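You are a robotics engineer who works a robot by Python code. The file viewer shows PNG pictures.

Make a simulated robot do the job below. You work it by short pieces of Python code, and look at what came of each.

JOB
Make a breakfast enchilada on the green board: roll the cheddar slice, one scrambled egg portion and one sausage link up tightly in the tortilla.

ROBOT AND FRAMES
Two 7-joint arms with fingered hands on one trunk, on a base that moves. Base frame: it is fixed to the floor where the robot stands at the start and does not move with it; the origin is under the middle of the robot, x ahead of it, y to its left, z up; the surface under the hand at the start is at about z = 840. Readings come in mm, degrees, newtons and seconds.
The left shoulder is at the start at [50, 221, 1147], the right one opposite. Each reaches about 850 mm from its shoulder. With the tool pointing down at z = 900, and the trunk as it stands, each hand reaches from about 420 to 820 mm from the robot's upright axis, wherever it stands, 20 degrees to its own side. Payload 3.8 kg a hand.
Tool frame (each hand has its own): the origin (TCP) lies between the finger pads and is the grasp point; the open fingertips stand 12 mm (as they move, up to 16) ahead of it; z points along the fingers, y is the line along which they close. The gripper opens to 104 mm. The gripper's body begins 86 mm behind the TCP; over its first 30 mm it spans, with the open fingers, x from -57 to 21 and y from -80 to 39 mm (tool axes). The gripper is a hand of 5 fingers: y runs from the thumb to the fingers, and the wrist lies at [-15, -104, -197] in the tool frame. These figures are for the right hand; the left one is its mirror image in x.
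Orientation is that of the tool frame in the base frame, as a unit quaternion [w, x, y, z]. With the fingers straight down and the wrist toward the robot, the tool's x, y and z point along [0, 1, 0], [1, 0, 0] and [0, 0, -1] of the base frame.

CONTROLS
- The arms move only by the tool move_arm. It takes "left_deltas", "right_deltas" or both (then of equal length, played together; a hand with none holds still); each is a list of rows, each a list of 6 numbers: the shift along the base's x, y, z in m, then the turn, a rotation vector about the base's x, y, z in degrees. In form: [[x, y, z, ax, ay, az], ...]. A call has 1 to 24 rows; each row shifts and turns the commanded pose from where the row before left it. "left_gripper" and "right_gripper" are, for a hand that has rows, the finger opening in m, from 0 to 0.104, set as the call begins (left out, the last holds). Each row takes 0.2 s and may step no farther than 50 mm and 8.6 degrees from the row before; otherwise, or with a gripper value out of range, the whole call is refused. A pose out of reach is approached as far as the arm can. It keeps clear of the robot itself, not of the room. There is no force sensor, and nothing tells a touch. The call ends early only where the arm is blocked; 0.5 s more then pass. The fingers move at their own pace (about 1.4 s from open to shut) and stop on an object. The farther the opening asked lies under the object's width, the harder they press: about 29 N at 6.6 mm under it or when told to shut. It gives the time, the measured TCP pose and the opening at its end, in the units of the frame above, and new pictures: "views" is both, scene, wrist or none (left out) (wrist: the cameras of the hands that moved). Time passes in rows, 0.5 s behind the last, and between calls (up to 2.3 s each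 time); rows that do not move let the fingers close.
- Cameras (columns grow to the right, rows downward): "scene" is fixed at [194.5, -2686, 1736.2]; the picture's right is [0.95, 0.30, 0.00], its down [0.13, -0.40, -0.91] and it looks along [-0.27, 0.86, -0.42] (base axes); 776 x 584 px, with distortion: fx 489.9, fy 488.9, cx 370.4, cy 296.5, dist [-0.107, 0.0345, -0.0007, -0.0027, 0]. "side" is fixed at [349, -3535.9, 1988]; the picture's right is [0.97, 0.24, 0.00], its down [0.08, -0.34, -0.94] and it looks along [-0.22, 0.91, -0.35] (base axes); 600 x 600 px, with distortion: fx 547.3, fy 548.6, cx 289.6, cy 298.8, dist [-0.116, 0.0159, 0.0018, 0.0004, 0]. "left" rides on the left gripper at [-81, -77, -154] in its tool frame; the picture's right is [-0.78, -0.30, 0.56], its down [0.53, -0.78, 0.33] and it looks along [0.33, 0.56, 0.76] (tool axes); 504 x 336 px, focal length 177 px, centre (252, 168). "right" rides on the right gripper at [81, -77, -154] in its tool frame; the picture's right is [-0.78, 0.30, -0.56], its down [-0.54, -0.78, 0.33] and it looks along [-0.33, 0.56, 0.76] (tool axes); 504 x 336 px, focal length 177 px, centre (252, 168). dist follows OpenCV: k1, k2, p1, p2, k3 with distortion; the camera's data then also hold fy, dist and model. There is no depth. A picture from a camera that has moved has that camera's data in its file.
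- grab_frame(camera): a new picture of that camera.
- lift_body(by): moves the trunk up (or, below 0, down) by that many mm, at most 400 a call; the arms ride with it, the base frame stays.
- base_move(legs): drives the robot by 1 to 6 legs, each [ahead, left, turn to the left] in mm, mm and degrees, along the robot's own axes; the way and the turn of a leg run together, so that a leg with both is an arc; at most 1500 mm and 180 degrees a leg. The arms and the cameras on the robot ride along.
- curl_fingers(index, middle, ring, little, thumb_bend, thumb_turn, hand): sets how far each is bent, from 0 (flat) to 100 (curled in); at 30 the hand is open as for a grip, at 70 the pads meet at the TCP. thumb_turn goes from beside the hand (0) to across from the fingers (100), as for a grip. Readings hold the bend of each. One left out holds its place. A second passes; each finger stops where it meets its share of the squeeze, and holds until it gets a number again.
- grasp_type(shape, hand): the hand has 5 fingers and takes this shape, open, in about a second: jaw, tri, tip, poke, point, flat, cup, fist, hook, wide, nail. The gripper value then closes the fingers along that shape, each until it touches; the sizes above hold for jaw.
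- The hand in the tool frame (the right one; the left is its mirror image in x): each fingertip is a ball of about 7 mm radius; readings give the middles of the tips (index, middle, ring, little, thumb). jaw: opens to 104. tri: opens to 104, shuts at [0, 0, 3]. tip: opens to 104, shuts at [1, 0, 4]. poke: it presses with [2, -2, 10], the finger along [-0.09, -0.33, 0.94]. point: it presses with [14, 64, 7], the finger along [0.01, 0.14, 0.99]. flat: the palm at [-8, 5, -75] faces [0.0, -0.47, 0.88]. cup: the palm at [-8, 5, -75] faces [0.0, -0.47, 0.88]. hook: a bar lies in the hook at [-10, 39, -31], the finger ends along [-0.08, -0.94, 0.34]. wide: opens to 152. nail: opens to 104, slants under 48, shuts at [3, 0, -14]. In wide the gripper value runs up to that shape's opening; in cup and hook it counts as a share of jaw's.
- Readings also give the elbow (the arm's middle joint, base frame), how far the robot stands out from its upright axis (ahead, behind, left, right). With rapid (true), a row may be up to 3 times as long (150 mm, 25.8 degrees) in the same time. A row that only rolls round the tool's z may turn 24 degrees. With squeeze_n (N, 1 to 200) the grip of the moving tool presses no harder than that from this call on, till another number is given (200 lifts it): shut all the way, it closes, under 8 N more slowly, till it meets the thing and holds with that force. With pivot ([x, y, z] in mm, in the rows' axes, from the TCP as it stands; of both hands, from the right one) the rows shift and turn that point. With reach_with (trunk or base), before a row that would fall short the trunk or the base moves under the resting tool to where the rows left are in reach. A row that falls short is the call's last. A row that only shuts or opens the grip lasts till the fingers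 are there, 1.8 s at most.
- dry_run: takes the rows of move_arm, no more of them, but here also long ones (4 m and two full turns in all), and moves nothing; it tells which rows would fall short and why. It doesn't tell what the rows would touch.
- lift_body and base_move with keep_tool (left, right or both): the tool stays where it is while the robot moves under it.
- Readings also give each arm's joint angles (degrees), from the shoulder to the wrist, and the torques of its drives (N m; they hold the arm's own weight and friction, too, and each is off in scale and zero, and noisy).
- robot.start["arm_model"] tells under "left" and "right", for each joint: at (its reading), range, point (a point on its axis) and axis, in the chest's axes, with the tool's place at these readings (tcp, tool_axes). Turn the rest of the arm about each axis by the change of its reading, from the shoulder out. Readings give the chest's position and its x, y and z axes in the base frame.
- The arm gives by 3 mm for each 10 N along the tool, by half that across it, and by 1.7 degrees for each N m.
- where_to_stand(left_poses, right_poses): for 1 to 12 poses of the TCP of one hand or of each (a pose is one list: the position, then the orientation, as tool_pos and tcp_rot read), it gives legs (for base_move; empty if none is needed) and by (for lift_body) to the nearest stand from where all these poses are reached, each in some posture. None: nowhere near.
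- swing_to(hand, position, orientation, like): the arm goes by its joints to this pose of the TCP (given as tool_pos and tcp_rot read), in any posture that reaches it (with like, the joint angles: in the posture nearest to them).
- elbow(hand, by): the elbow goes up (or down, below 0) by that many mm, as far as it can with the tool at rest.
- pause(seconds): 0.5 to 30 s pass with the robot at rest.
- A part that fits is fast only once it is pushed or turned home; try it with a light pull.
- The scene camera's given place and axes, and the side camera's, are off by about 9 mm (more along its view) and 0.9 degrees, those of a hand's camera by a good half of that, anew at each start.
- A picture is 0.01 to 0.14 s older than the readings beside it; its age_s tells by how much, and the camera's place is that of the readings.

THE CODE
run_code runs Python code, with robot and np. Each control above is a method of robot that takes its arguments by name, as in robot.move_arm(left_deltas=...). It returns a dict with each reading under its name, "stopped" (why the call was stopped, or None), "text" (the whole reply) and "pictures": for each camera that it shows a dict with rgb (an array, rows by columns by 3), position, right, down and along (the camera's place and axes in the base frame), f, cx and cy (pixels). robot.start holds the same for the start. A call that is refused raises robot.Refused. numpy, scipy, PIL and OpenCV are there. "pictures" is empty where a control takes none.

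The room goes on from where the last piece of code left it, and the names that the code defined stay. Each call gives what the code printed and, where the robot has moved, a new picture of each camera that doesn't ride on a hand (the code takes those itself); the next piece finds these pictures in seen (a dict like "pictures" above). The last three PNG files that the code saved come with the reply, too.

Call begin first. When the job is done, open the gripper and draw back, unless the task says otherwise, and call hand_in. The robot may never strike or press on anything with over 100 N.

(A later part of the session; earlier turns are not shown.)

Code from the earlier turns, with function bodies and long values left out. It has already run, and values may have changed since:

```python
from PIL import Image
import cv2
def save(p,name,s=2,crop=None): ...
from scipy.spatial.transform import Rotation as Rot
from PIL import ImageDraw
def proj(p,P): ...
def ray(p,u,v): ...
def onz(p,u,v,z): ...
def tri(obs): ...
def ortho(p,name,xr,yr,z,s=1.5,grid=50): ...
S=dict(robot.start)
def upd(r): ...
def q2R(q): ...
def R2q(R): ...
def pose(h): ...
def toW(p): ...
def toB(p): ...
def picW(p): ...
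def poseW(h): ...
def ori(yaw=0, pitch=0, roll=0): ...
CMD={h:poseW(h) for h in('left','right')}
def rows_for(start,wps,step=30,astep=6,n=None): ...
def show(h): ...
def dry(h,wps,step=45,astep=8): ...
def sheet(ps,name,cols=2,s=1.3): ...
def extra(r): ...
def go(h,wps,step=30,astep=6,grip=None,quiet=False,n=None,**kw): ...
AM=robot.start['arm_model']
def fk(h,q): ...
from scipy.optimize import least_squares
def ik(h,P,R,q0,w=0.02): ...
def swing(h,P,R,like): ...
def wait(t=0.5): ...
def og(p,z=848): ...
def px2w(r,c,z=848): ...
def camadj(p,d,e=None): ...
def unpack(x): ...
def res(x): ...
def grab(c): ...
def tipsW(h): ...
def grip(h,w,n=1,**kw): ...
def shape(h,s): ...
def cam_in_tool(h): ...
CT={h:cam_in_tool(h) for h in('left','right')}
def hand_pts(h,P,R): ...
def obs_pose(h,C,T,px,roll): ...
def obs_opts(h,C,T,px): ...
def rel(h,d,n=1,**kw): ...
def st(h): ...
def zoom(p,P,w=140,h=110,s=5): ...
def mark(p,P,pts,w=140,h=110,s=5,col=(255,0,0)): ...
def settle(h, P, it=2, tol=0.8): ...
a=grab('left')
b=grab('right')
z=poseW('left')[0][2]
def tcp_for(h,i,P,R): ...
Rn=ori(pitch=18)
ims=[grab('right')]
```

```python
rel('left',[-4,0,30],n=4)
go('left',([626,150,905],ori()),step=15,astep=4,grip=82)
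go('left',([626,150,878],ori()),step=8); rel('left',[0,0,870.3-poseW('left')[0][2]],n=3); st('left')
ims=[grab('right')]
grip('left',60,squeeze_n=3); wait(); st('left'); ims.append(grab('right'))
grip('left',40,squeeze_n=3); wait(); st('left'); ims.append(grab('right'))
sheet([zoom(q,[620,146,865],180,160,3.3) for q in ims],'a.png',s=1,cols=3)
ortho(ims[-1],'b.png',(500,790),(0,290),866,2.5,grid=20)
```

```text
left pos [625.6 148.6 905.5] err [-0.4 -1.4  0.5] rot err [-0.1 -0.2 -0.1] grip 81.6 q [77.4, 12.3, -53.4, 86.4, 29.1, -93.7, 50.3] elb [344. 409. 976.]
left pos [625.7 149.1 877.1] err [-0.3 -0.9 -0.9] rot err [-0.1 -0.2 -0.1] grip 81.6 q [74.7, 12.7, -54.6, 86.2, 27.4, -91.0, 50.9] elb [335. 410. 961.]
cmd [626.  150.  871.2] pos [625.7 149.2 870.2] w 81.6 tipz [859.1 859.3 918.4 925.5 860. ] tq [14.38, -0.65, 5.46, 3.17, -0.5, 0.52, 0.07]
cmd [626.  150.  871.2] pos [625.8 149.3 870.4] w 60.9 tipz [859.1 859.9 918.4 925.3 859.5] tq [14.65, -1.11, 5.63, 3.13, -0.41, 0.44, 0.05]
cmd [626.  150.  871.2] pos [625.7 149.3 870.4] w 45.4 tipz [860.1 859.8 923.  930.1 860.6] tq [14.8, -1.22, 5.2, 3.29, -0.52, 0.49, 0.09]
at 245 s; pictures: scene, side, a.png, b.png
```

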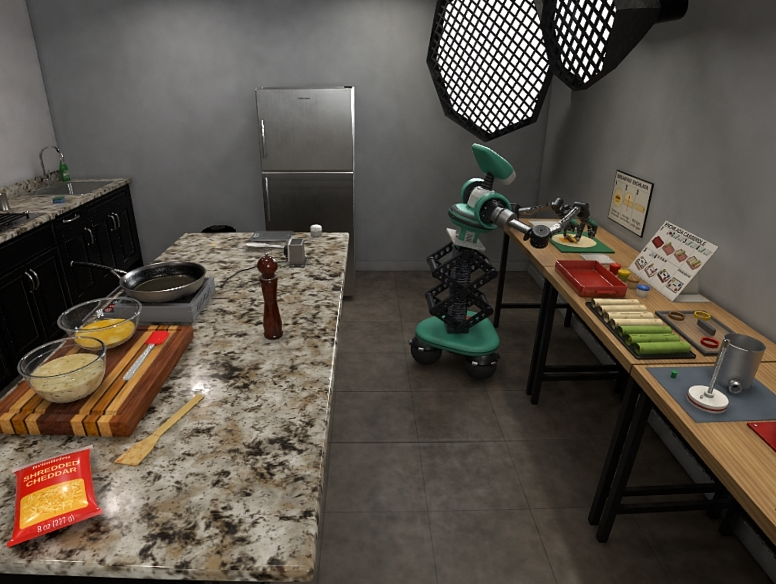

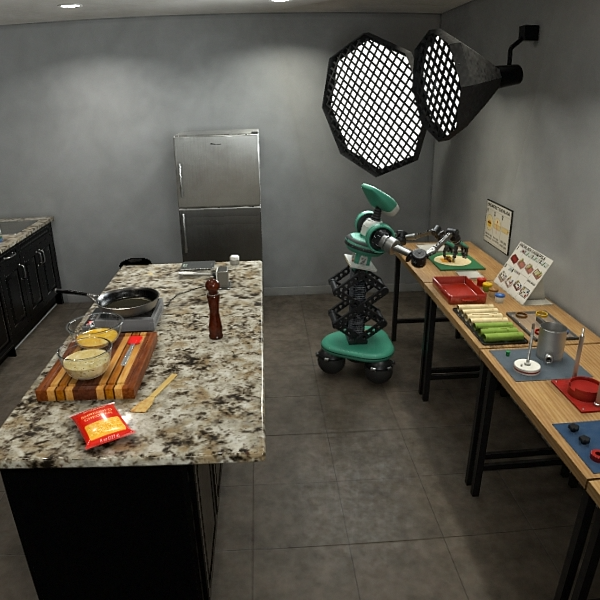

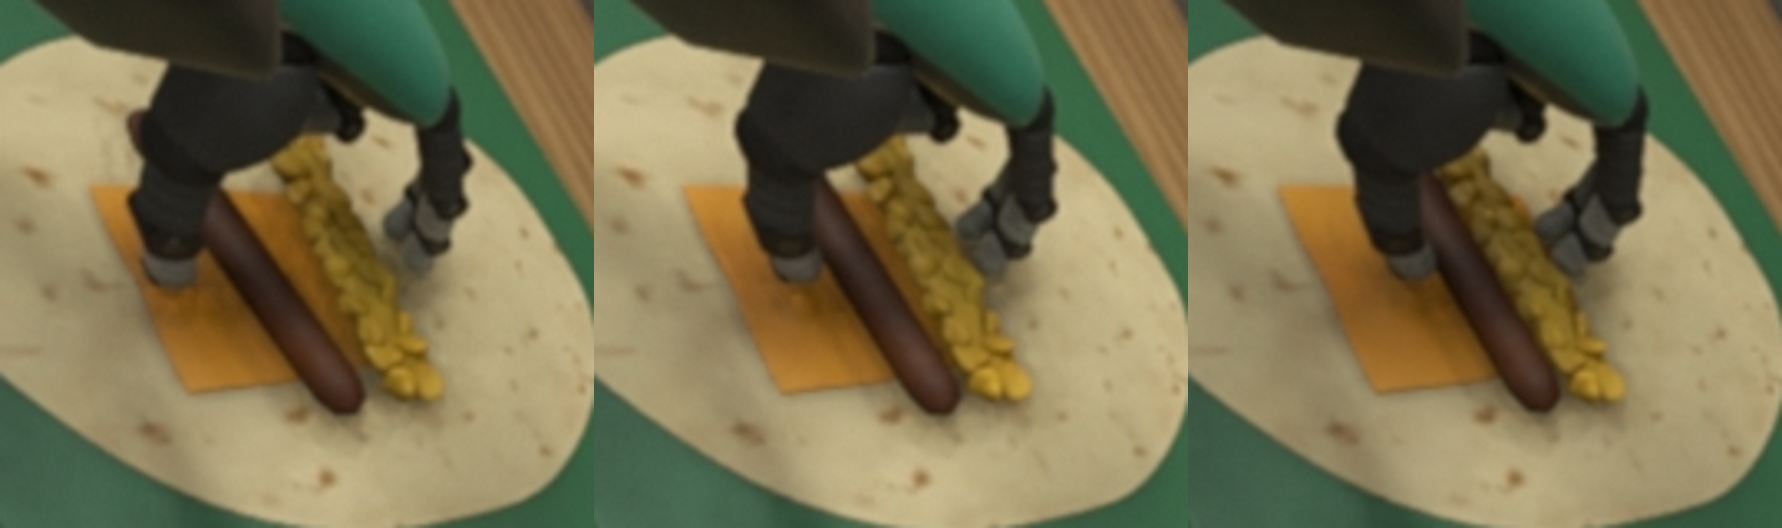

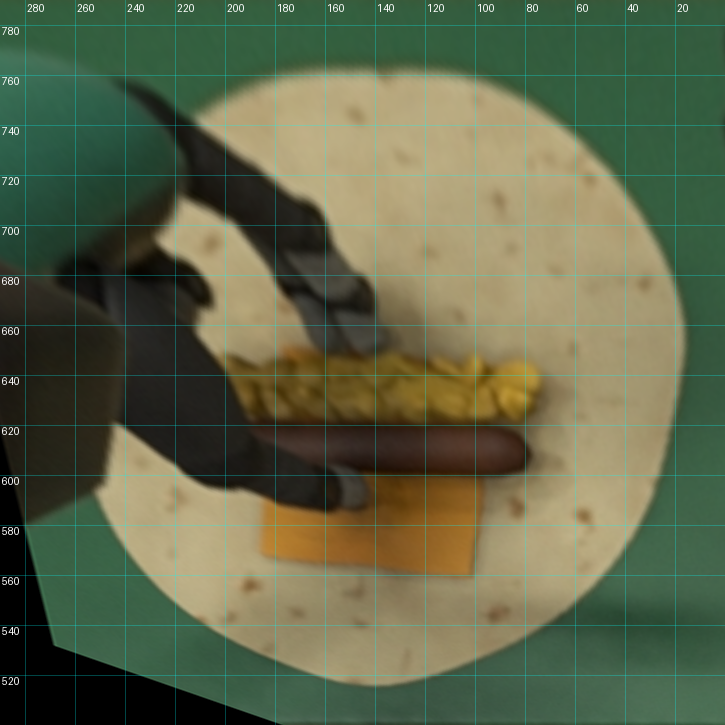

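```python
grip('left',62,squeeze_n=20); rel('left',[0,0,45],n=5)
go('left',([610,350,935],ori(yaw=-35)),step=30); shape('left','fist'); wait()
a=grab('left');b=grab('right')
save(a,'a.png',2)
sheet([ortho(q,None,(500,790),(0,290),866,2.5,grid=20) for q in (a,b)],'b.png',s=1)
```

```text
left pos [612.4 350.8 934.4] err [ 2.4  0.8 -0.6] rot err [ 0.1 -0.2 -0.3] grip 63.3 q [69.8, 42.5, -34.6, 93.6, 66.4, -83.2, -2.9] elb [275. 558. 978.]
at 252 s; pictures: scene, side, a.png, b.png
```

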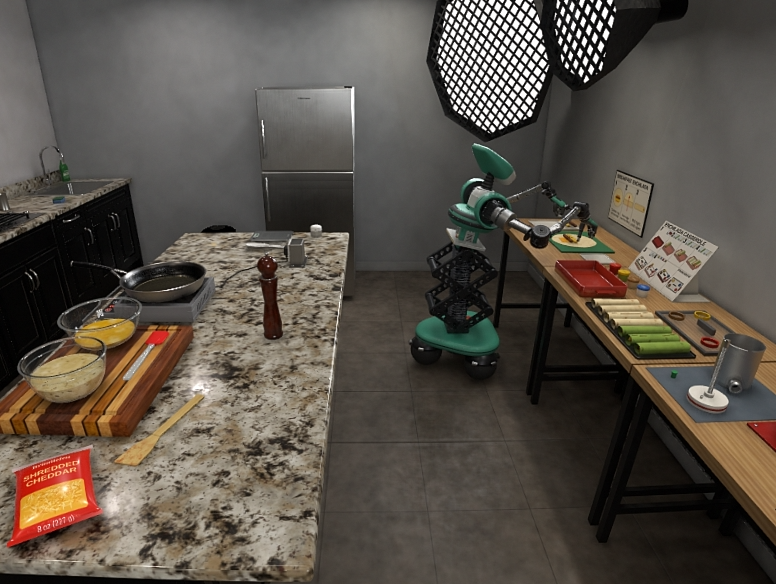

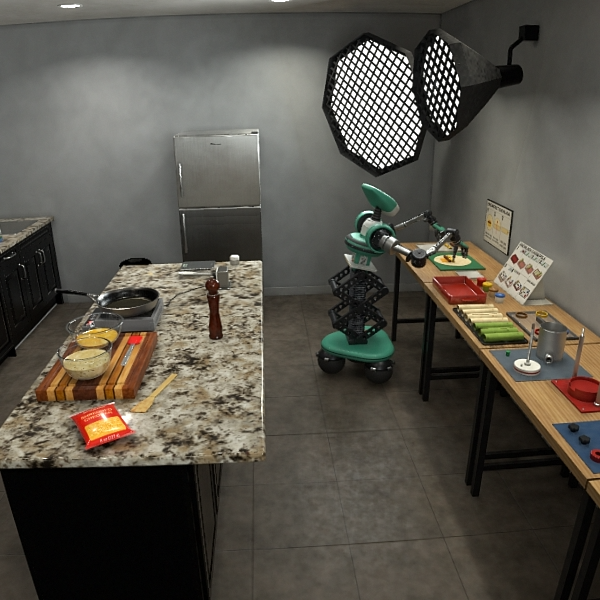

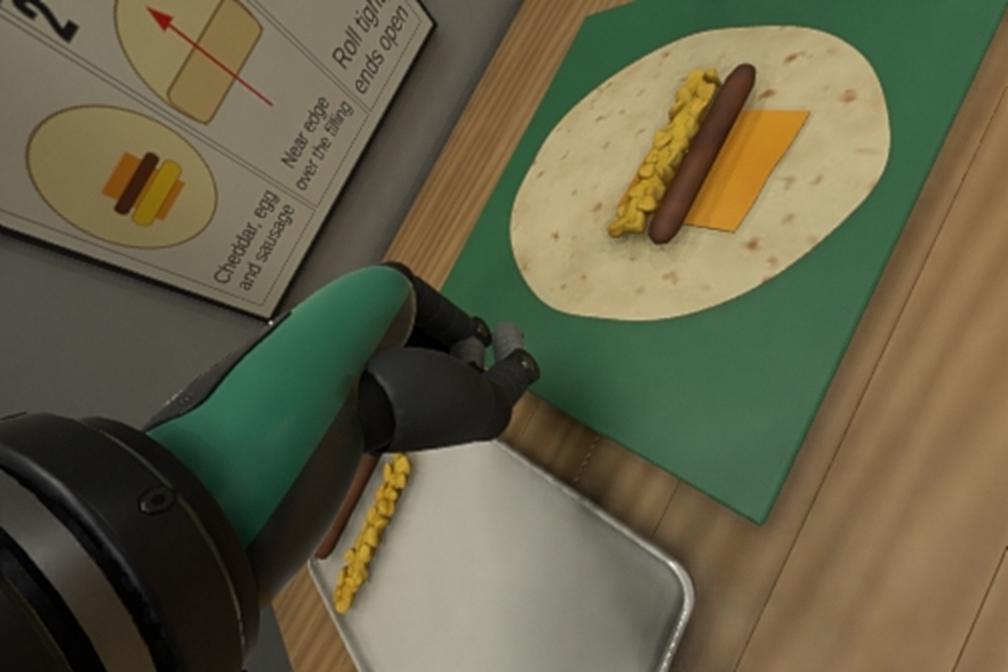

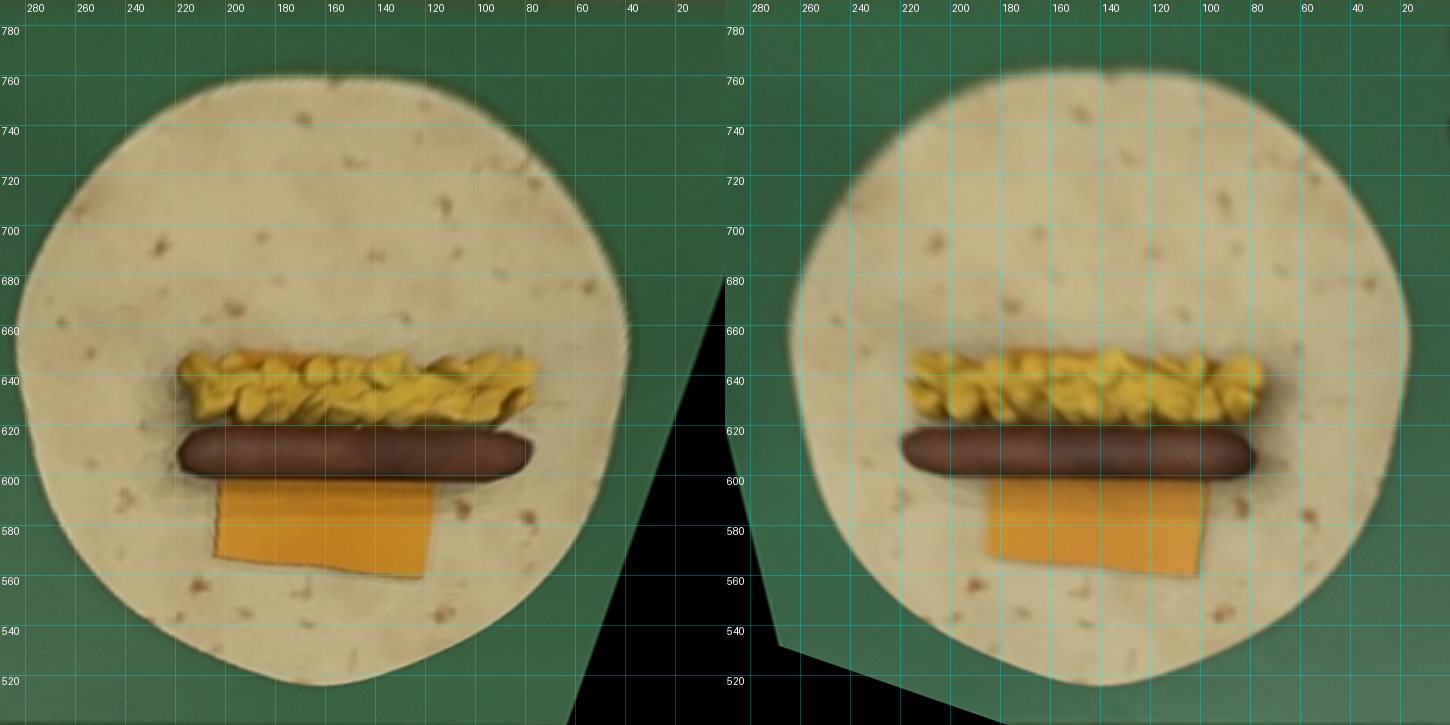

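```python
from scipy.optimize import minimize
def cam_of(h,P,R):
    c,M=CT[h]; A=R.as_matrix()@M
    return dict(position=P+R.apply(c),right=A[:,0],down=A[:,1],along=A[:,2],f=177.1,cx=252.,cy=168.)
def find_obs(h,Ts,wdir,dist,vmin=270,q0=None,seeds=6):
    lo,hi=np.array(AM[h]['range']).T; sg=1 if h=='left' else -1
    q0=np.array(S[h+'_joint angles']) if q0 is None else q0
    wdir=np.array(wdir,float)/np.linalg.norm(wdir); Ts=np.array(Ts,float)
    def f(q):
        P,R,pts=fk(h,q); c=cam_of(h,P,R); hp=hand_pts(h,P,R)
        uv=proj(c,Ts); u=uv[:,0] if h=='left' else 504-uv[:,0]; v=uv[:,1]
        rr=[(c['position']-(Ts[0]-wdir*dist))/15]
        rr+=[np.maximum(0,290-u)/5,np.maximum(0,u-485)/5,np.maximum(0,15-v)/5,np.maximum(0,v-320)/5]
        zmin=np.array([915,905,885,885,885,885,885,885,885])
        rr+=[np.maximum(0,zmin-hp[:,2])/2,np.maximum(0,vmin-146-sg*(hp[:,1]-146))/4,np.maximum(0,hp[:,0]-870)/3]
        rr+=[[max(0,950-pts[3][2])/5,max(0,35-q[3])/2],np.maximum(0,lo+12-q)/2,np.maximum(0,q-hi+12)/2,(q-q0)/150]
        return np.concatenate([np.atleast_1d(x) for x in rr])
    best=None; rs=np.random.RandomState(0)
    for k in range(seeds):
        s=least_squares(f,np.clip(q0+rs.randn(7)*(0 if k==0 else 15),lo+5,hi-5),bounds=(lo,hi),max_nfev=80)
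        if best is None or s.cost<best.cost: best=s
    P,R,pts=fk(h,best.x); c=cam_of(h,P,R)
    print('cost',round(best.cost,1),'q',np.round(best.x),'P',np.round(P),'cam',np.round(c['position']),'uv',np.round(proj(c,Ts)).tolist(),'\n',np.round(hand_pts(h,P,R)).tolist(),'elb',np.round(pts[3]))
    return P,R,best.x
OB=find_obs('left',[[600,146,865],[500,146,850],[700,146,850],[600,146,960],[620,260,855]],[0.1,-1,-0.3],290)
```

```text
cost 0.2 q [ 68.  27. -26.  51. 106. -68. -82.] P [711. 317. 889.] cam [572. 422. 949.] uv [[364.0, 85.0], [485.0, 15.0], [309.0, 136.0], [316.0, 24.0], [358.0, 146.0]] 
 [[633.0, 505.0, 982.0], [566.0, 425.0, 951.0], [707.0, 324.0, 899.0], [759.0, 329.0, 954.0], [681.0, 296.0, 942.0], [660.0, 367.0, 885.0], [722.0, 424.0, 933.0], [704.0, 461.0, 940.0], [660.0, 340.0, 1001.0]] elb [305. 491. 950.]
at 252 s; pictures: none, as the robot has not moved
```

```python
def view(p,T,half=90,size=(800,560),pts=(),label=None):
    T=np.array(T,float); w=T-p['position']; d=np.linalg.norm(w); w/=d
    r=np.cross(w,[0,0,1.]); r/=np.linalg.norm(r); dn=np.cross(w,r)
    s=size[0]/2/half
    xs=(np.arange(size[0])-size[0]/2)/s; ys=(np.arange(size[1])-size[1]/2)/s
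    X,Y=np.meshgrid(xs,ys); Pw=T+X[...,None]*r+Y[...,None]*dn
    uv=proj(p,Pw).astype(np.float32)
    im=cv2.remap(np.asarray(p['rgb']).astype(np.uint8),uv[...,0],uv[...,1],cv2.INTER_CUBIC)
    im=(255*(im/255.)**0.8).astype(np.uint8)
    I=Image.fromarray(im); Dr=ImageDraw.Draw(I)
    for q in pts:
        e=np.array(q,float)-p['position']; k=d/(e@w); a=size[0]/2+s*k*(e@r); b=size[1]/2+s*k*(e@dn); Dr.ellipse([a-2,b-2,a+2,b+2],fill=(255,0,0))
    if label: Dr.text((5,5),str(label),fill=(255,255,0))
    return I
def plane(p,v=146,ur=(490,800),zr=(835,960),s=3,grid=20,pts=()):
    us=np.arange(ur[0],ur[1],1/s); zs=np.arange(zr[1],zr[0],-1/s); U,Z=np.meshgrid(us,zs)
    uv=proj(p,np.stack([U,np.full_like(U,v),Z],-1)).astype(np.float32)
    im=cv2.remap(np.asarray(p['rgb']).astype(np.uint8),uv[...,0],uv[...,1],cv2.INTER_CUBIC); im=(255*(im/255.)**0.8).astype(np.uint8)
    I=Image.fromarray(im); Dr=ImageDraw.Draw(I,'RGBA')
    for u in range(int(np.ceil(ur[0]/grid)*grid),ur[1],grid): Dr.line([((u-ur[0])*s,0),((u-ur[0])*s,I.height)],fill=(0,255,255,60)); Dr.text(((u-ur[0])*s+2,2),str(u))
    for z in range(int(np.ceil(zr[0]/grid)*grid),zr[1],grid): Dr.line([(0,(zr[1]-z)*s),(I.width,(zr[1]-z)*s)],fill=(0,255,255,60)); Dr.text((2,(zr[1]-z)*s),str(z))
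    for q in pts:
        a=(q[0]-ur[0])*s;b=(zr[1]-q[2])*s; Dr.ellipse([a-2,b-2,a+2,b+2],fill=(255,0,0,255))
    return I
go('left',[(OB[0]+[0,0,45],OB[1])],step=30,astep=6); go('left',(OB[0],OB[1]),step=15)
shape('right','nail'); grip('right',46)
go('right',([535,146,890],ori()),step=30); wait(); st('right'); print(S['right_fingertips'])
a=grab('left');b=grab('right')
save(a,'a.png',2)
sheet([view(a,[550,146,890],80,pts=b['tips']),view(b,[535,146,880],80,pts=b['tips'])],'b.png',s=1)
```

```text
left pos [709.3 314.9 934.8] err [-1.4 -2.6  0.3] rot err [ 0.1 -0.3 -0.1] grip 0.4 q [69.4, 25.3, -19.0, 54.5, 98.7, -72.1, -75.1] elb [309. 485. 958.]
left pos [708.7 316.  891. ] err [-2.  -1.4  1.5] rot err [-0.  -0.5 -0.2] grip 0.4 q [65.8, 24.1, -17.9, 52.4, 99.0, -71.1, -80.6] elb [302. 481. 943.]
right pos [534.4 147.3 894.2] err [-0.6  1.3  4.2] rot err [ 0.1 -0.2 -0.1] grip 44.5 q [77.7, 22.6, -62.6, 108.7, 35.3, -100.3, 66.4] elb [ 334. -162.  971.]
cmd [535. 146. 890.] pos [534.5 147.1 893.8] w 44.5 tipz [900.5 933.3 941.9 949.  900.6] tq [13.82, -0.2, 8.05, 1.16, -0.81, 0.2, -0.18]
[[1.3, 29.9, -13.6], [-9.1, -4.0, -46.5], [-24.7, -6.4, -55.2], [-35.8, -8.0, -62.3], [1.6, -30.8, -13.9]]
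at 260 s; pictures: scene, side, a.png, b.png
```

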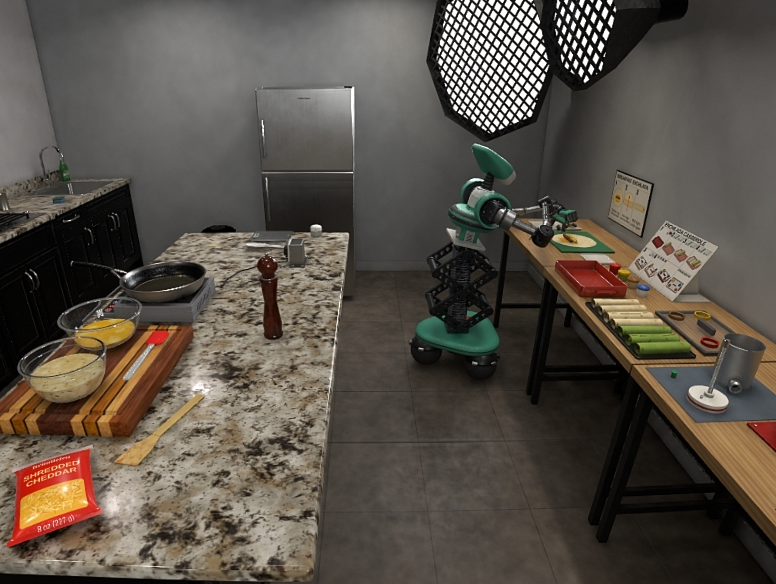

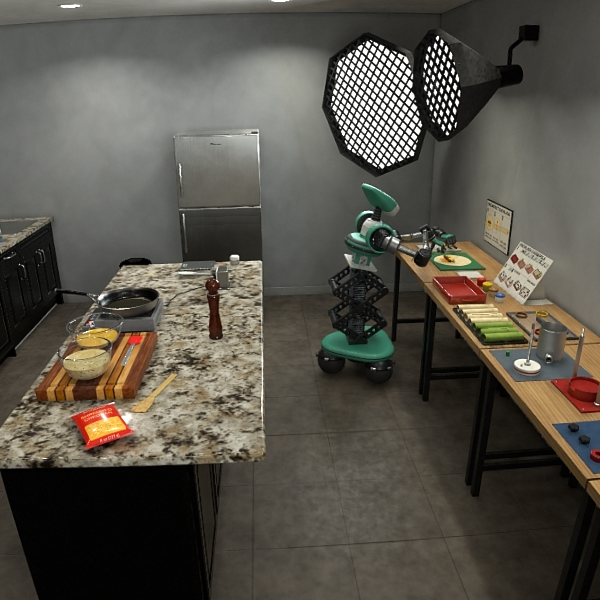

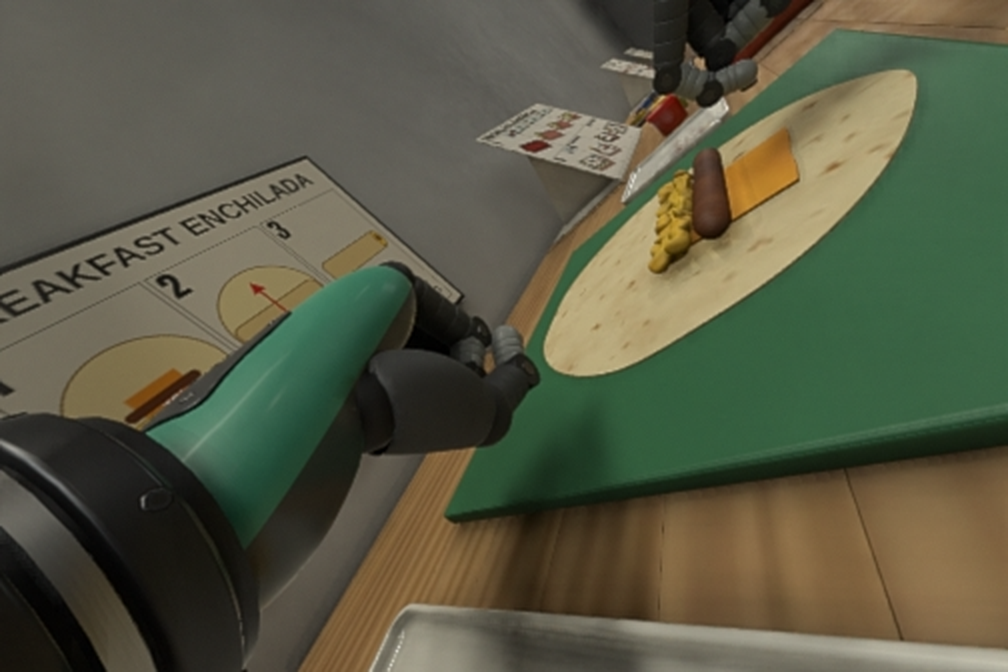

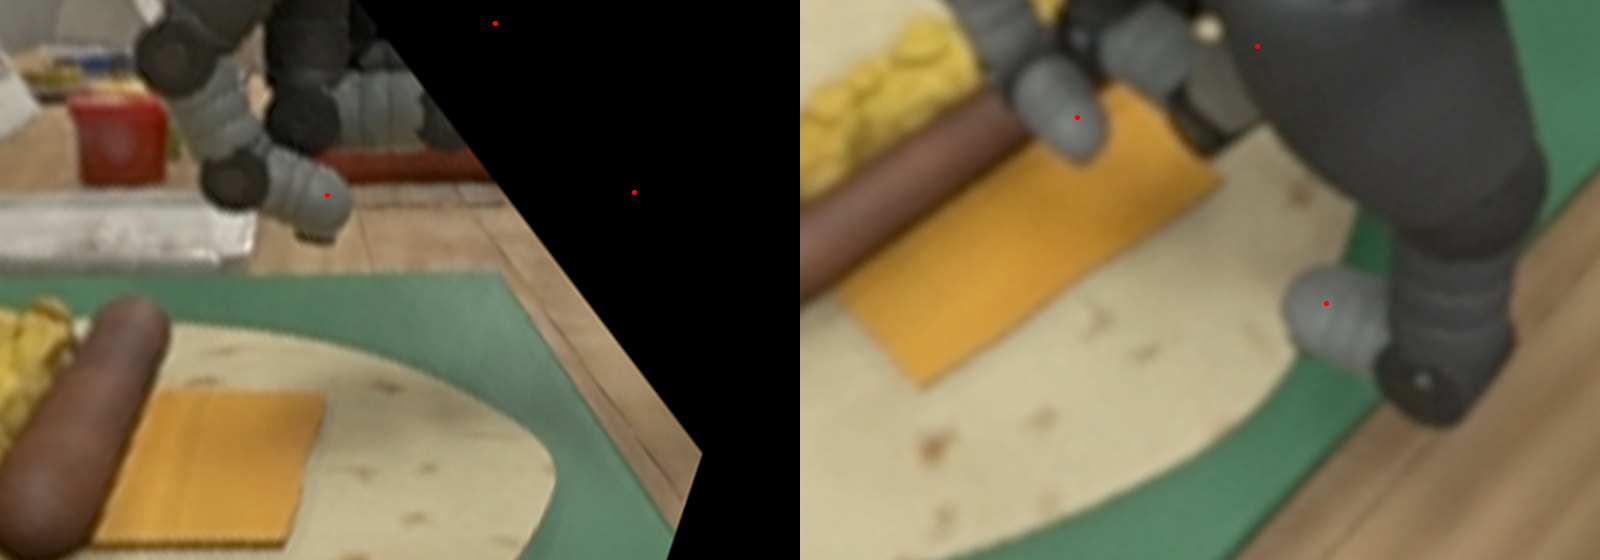

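```python
rel('left',[-50,0,0],n=3)
grip('right',32); print(S['right_fingertips'])
Rn=ori(pitch=3)
go('right',(tcp_for('right',4,[509,146,875],Rn),Rn),step=8)
e=np.array([509,146,875])-tipsW('right')[4]; rel('right',e*0.8); print(tipsW('right')[[0,4]])
def probe(h,dz=1.5,nmax=10,thr=1.6):
    t0=None; z0=poseW(h)[0][2]-CMD[h][0][2]; T=[]
    for i in range(nmax):
        rel(h,[0,0,-dz]); st(h); tq=np.array(S[h+'_joint torques']); T.append(tq)
        if len(T)>1:
            base=np.mean(T[:max(1,len(T)-2)],0)
            if (base[0]-tq[0])+(base[2]-tq[2])>thr*1.5: return True
    return False
probe('right',1.5,12)
a=grab('left');b=grab('right')
sheet([view(a,[530,146,865],60,pts=b['tips']),view(b,[530,146,860],60,pts=b['tips'])],'b.png',s=1)
```

```text
[[2.0, 23.1, -14.3], [-9.1, -4.0, -46.5], [-24.7, -6.4, -55.2], [-35.8, -8.0, -62.3], [1.9, -23.8, -15.0]]
right pos [531.3 144.4 862.2] err [-2.3  0.3  0.9] rot err [ 0.   0.  -0.1] grip 31.8 q [73.9, 25.0, -65.7, 111.4, 29.5, -96.5, 68.6] elb [ 321. -173.  957.]
[[556.32364368 146.06700068 875.11229329]
 [509.45273386 146.01235028 873.31651338]]
cmd [535.4 143.8 859. ] pos [533.2 144.8 858.4] w 31.8 tipz [866.9 897.6 906.1 913.1 865.1] tq [12.95, -0.09, 8.01, 1.92, -0.93, 0.16, -0.12]
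cmd [535.4 143.8 857.5] pos [534.3 144.9 854.9] w 31.8 tipz [863.4 894.1 902.6 909.6 861.6] tq [13.21, -0.3, 7.85, 1.52, -0.94, 0.25, -0.13]
cmd [535.4 143.8 856. ] pos [533.  145.2 854.2] w 31.8 tipz [862.7 893.4 901.9 908.9 860.9] tq [13.43, -0.17, 7.96, 1.86, -0.99, 0.13, -0.12]
cmd [535.4 143.8 854.5] pos [531.7 145.6 852.8] w 31.8 tipz [861.3 892.  900.5 907.5 859.5] tq [13.62, -0.66, 8.11, 1.41, -0.88, 0.22, -0.18]
cmd [535.4 143.8 853. ] pos [535.4 143.5 852.3] w 31.8 tipz [860.8 891.5 900.  907.  859. ] tq [13.16, -0.1, 7.84, 1.95, -0.97, 0.08, -0.12]
cmd [535.4 143.8 851.5] pos [535.7 143.5 851.1] w 31.8 tipz [859.6 890.3 898.8 905.8 857.9] tq [13.13, -0.61, 7.85, 1.28, -0.96, 0.25, -0.15]
cmd [535.4 143.8 850. ] pos [533.  144.6 849.3] w 31.8 tipz [857.8 888.5 897.  904.  856.1] tq [12.99, -0.71, 7.7, 1.85, -0.97, 0.06, -0.13]
cmd [535.4 143.8 848.5] pos [533.2 143.8 848. ] w 31.8 tipz [856.5 887.2 895.7 902.7 854.7] tq [13.22, -0.16, 7.89, 1.86, -0.96, 0.09, -0.12]
cmd [535.4 143.8 847. ] pos [534.4 144.4 847.2] w 31.8 tipz [855.7 886.4 894.9 901.9 853.9] tq [12.93, -0.79, 7.93, 1.44, -0.97, 0.23, -0.2]
cmd [535.4 143.8 845.5] pos [532.2 144.  845.8] w 31.8 tipz [854.3 885.  893.5 900.5 852.5] tq [12.19, -0.14, 7.12, 1.71, -0.52, -0.04, -0.16]
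cmd [535.4 143.8 844. ] pos [532.1 144.  845.7] w 32.0 tipz [854.2 884.9 893.4 900.4 852.7] tq [12.1, -0.77, 6.71, 0.9, -0.65, 0.15, -0.22]
cmd [535.4 143.8 842.5] pos [532.6 144.  845.6] w 32.2 tipz [854.1 884.8 893.3 900.3 853.8] tq [11.08, -0.48, 5.93, 0.45, -0.34, -0.12, -0.24]
at 272 s; pictures: scene, side, b.png
```

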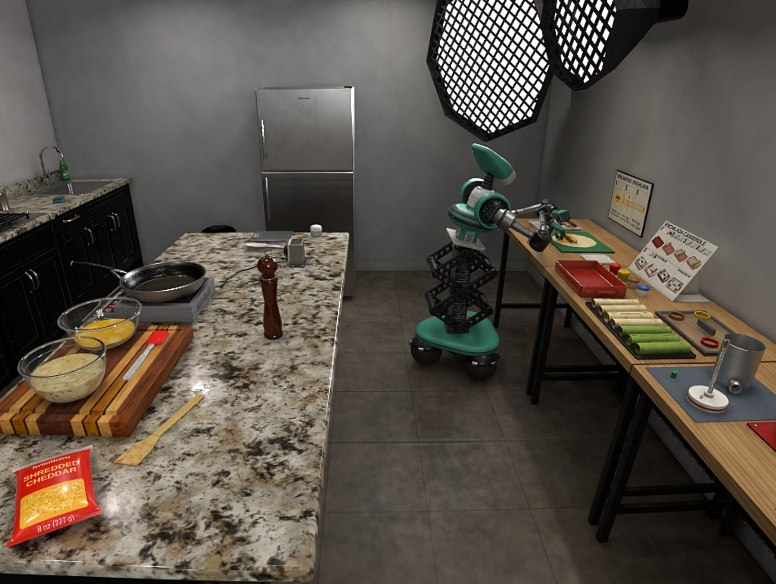

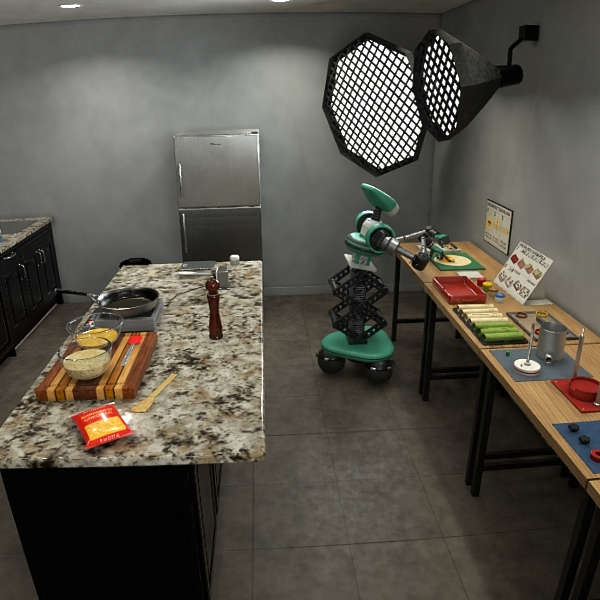

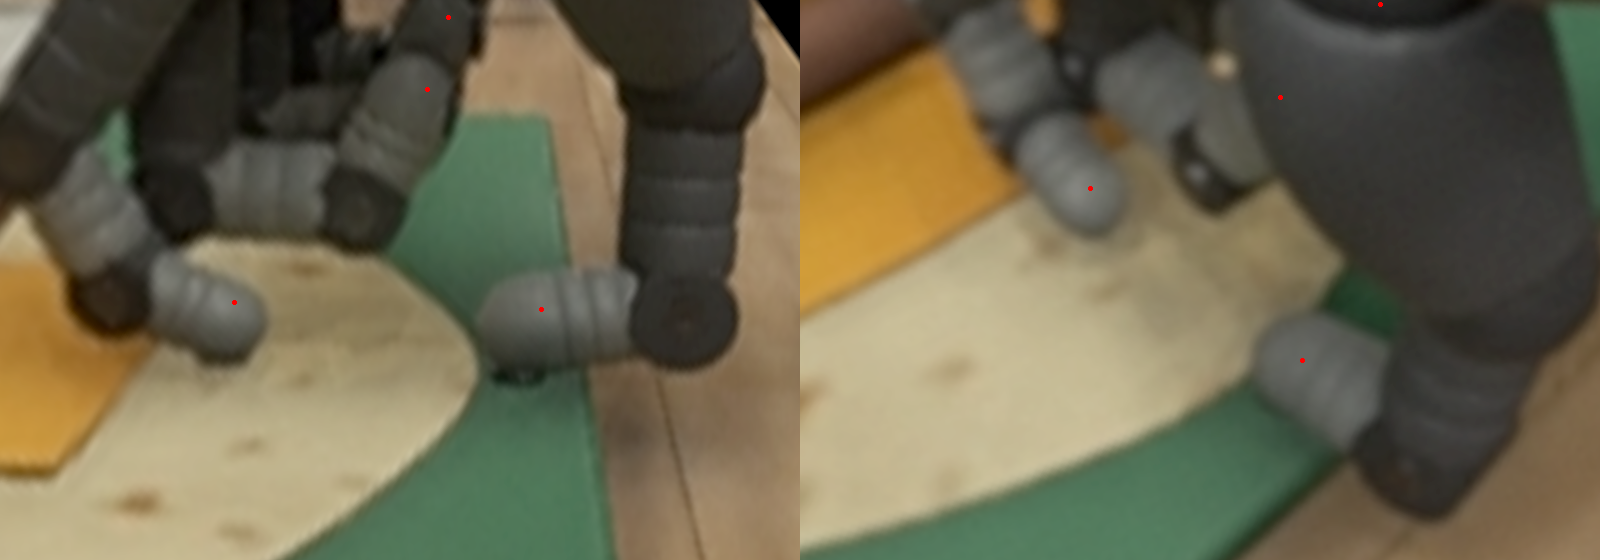

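```python
rel('right',[0,0,1.5]); st('right')
ims=[]
for w in(22,12):
    grip('right',w,squeeze_n=5); st('right'); print(S['right_fingertips'][0],S['right_fingertips'][4])
    a=grab('left');b=grab('right'); ims+=[view(a,[530,146,865],60,size=(800,480),pts=b['tips']),view(b,[530,146,860],60,size=(800,480),pts=b['tips'])]
sheet(ims,'b.png',s=1)
```

```text
cmd [535.4 143.8 844. ] pos [533.  144.2 845.9] w 32.3 tipz [854.4 885.1 893.6 900.6 852.6] tq [11.05, -0.34, 5.33, 0.63, -0.05, 0.21, -0.11]
cmd [535.4 143.8 844. ] pos [532.6 145.2 844.6] w 20.6 tipz [854.4 889.2 897.5 903.2 852.3] tq [11.98, 0.35, 6.99, 0.6, -0.75, 0.13, -0.23]
[3.1, 14.8, -16.0] [2.2, -17.4, -15.6]
cmd [535.4 143.8 844. ] pos [534.5 146.1 844.9] w 14.9 tipz [852.7 893.9 900.5 904.8 853. ] tq [11.65, -0.22, 6.26, 1.31, -0.19, -0.16, -0.21]
[2.6, 13.0, -14.1] [3.6, -13.7, -15.8]
at 274 s; pictures: scene, side, b.png
```

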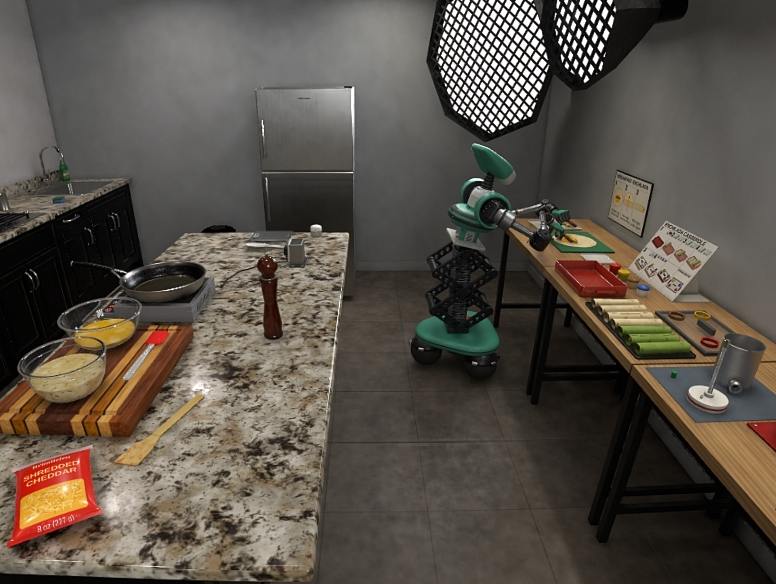

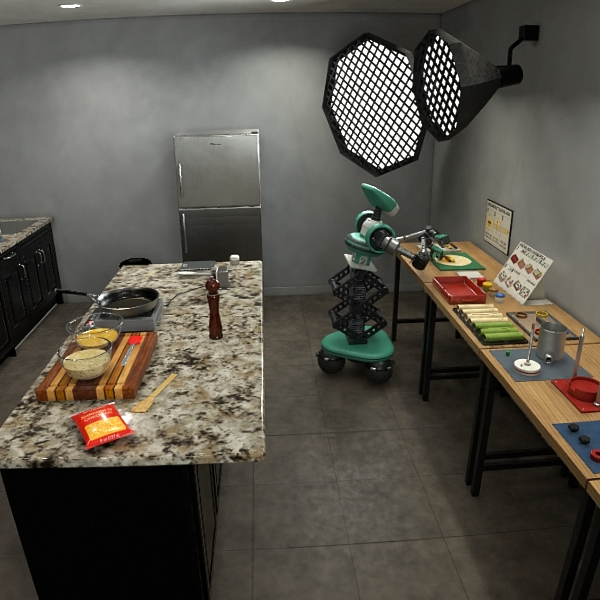

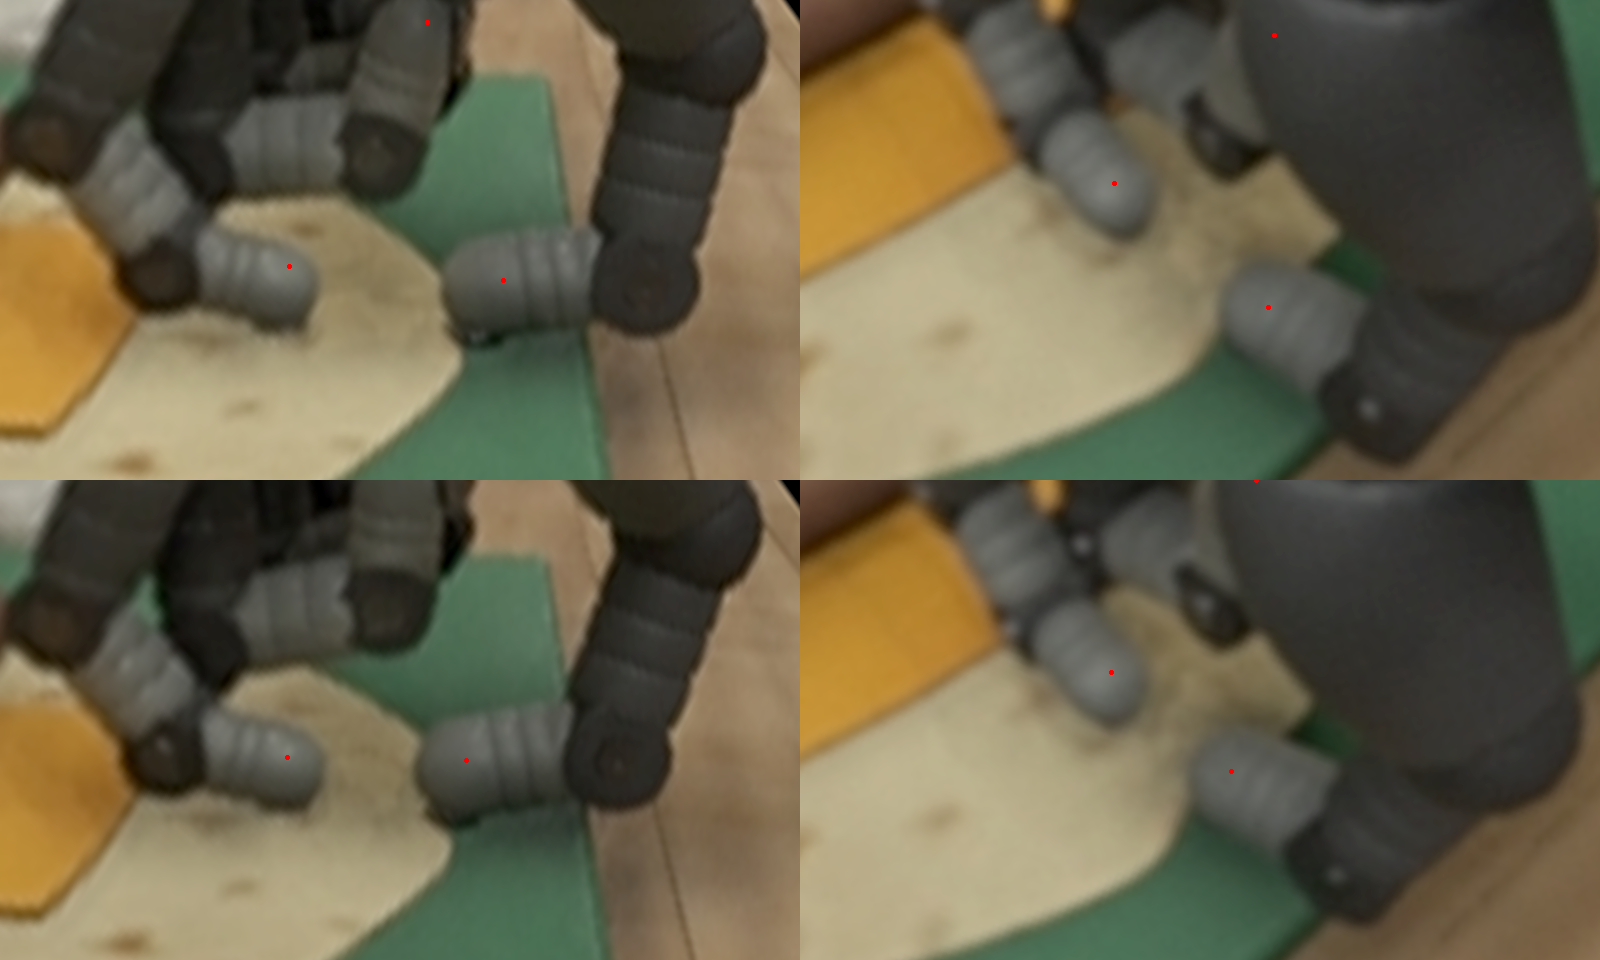

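```python
ims=[view(a,[560,146,865],100,size=(800,400)),view(b,[550,146,860],100,size=(800,400))]
for k in range(2):
    rel('right',[0,0,6],n=3); st('right')
    a=grab('left');b=grab('right'); ims+=[view(a,[560,146,865],100,size=(800,400)),view(b,[550,146,860],100,size=(800,400))]
sheet(ims,'b.png',s=1)
```

```text
cmd [535.4 143.8 850. ] pos [533.1 144.9 848. ] w 8.8 tipz [855.3 893.6 900.8 905.6 856.9] tq [13.57, -1.01, 8.15, 1.35, -0.94, 0.15, -0.13]
cmd [535.4 143.8 856. ] pos [532.7 144.6 855. ] w 11.5 tipz [862.5 895.6 902.6 909.5 862.2] tq [14.07, -0.41, 8.4, 1.75, -0.79, 0.07, -0.18]
at 276 s; pictures: scene, side, b.png
```

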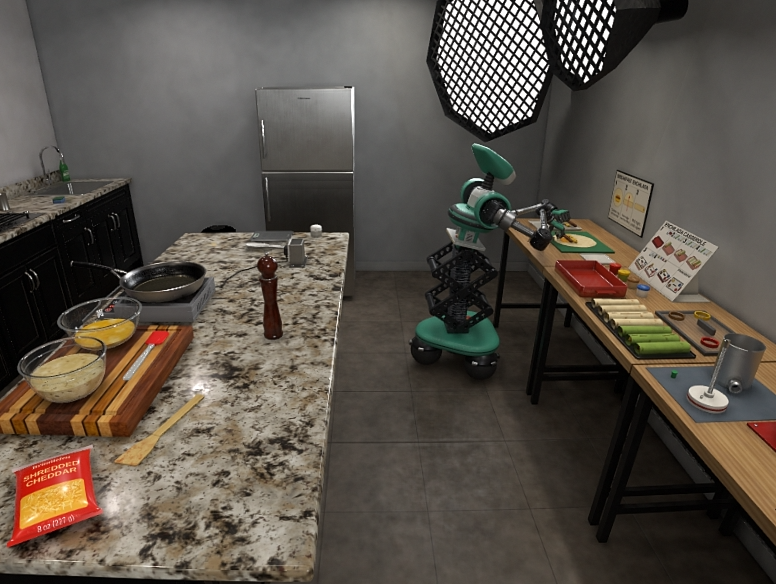

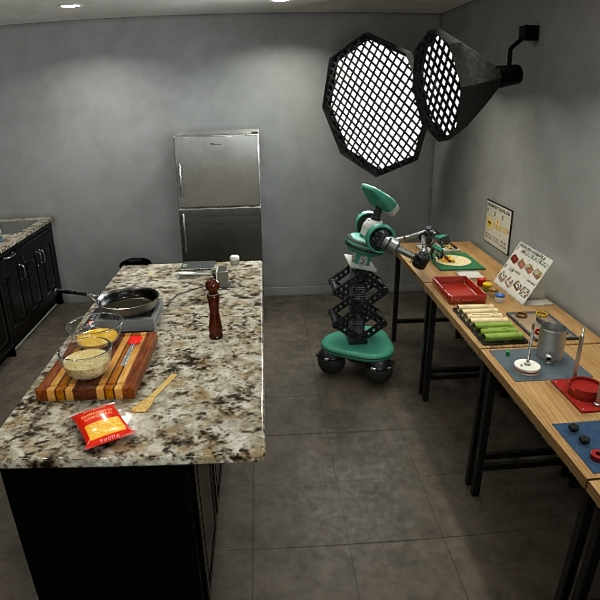

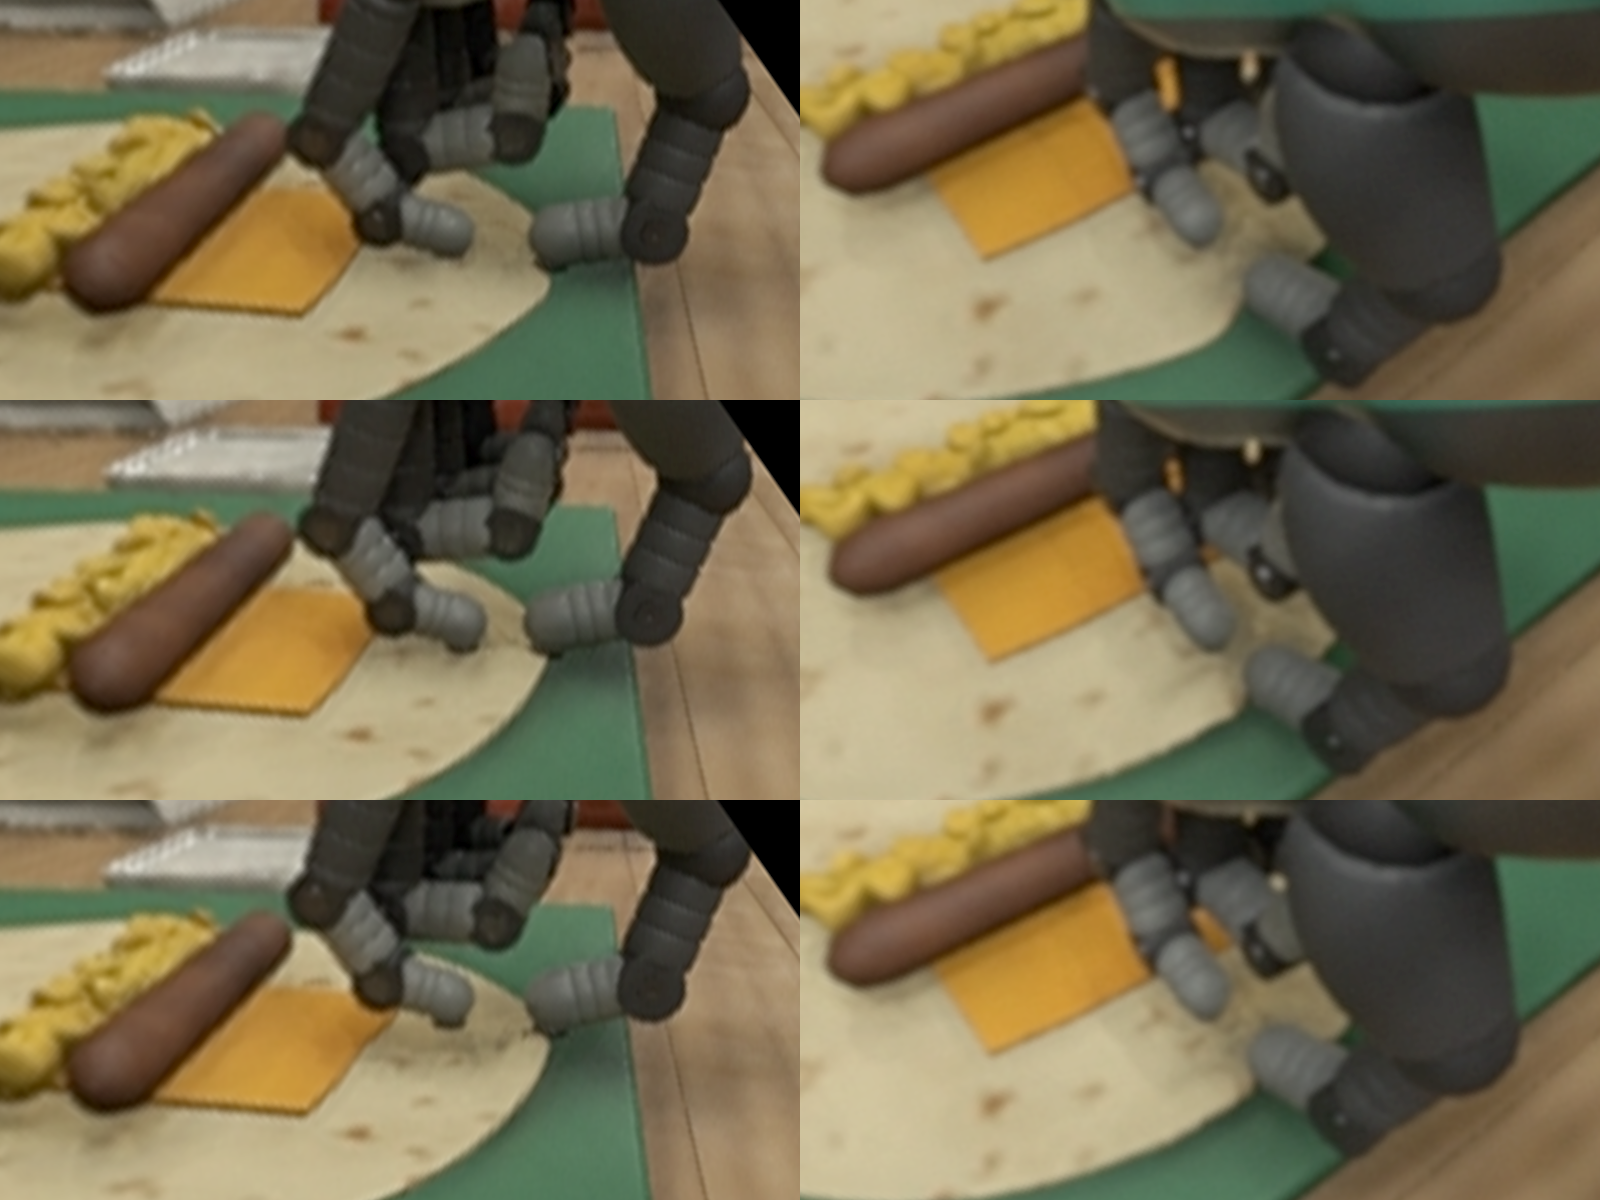

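```python
def pivmove(h,ptool,d,R2,n=4):
    P,R=CMD[h]; c=P+R.apply(ptool); wps=[]
    dv=(R2*R.inv()).as_rotvec()
    for k in range(1,n+1):
        Rk=Rot.from_rotvec(dv*k/n)*R; wps.append((c+np.array(d,float)*k/n-Rk.apply(ptool),Rk))
    go(h,wps,n=1,quiet=True)
def look(T=(560,146,875),half=90,size=(800,400),pts=False):
    a=grab('left');b=grab('right')
    return [view(a,T,half,size=size,pts=b['tips'][[0,4]] if pts else ()),view(b,T,half,size=size)]
NE=np.array([3.5,-5,-6.3])
ims=[]
pivmove('right',NE,[2,0,7],ori(pitch=13),5); print(tipsW('right')[4]); ims+=look()
pivmove('right',NE,[3,0,7],ori(pitch=25),5); print(tipsW('right')[4]); ims+=look()
sheet(ims,'b.png',s=1); show('right')
```

```text
[520.21280326 147.82207391 874.48520617]
[522.10905197 148.51210242 877.72744944]
right pos [541.5 144.9 870.2] err [-0.7  1.1 -2.2] rot err [ 0.2  0.  -0. ] grip 12.0 q [72.8, 29.4, -75.6, 120.3, 5.1, -91.3, 77.8] elb [ 313. -190.  952.]
at 279 s; pictures: scene, side, b.png
```

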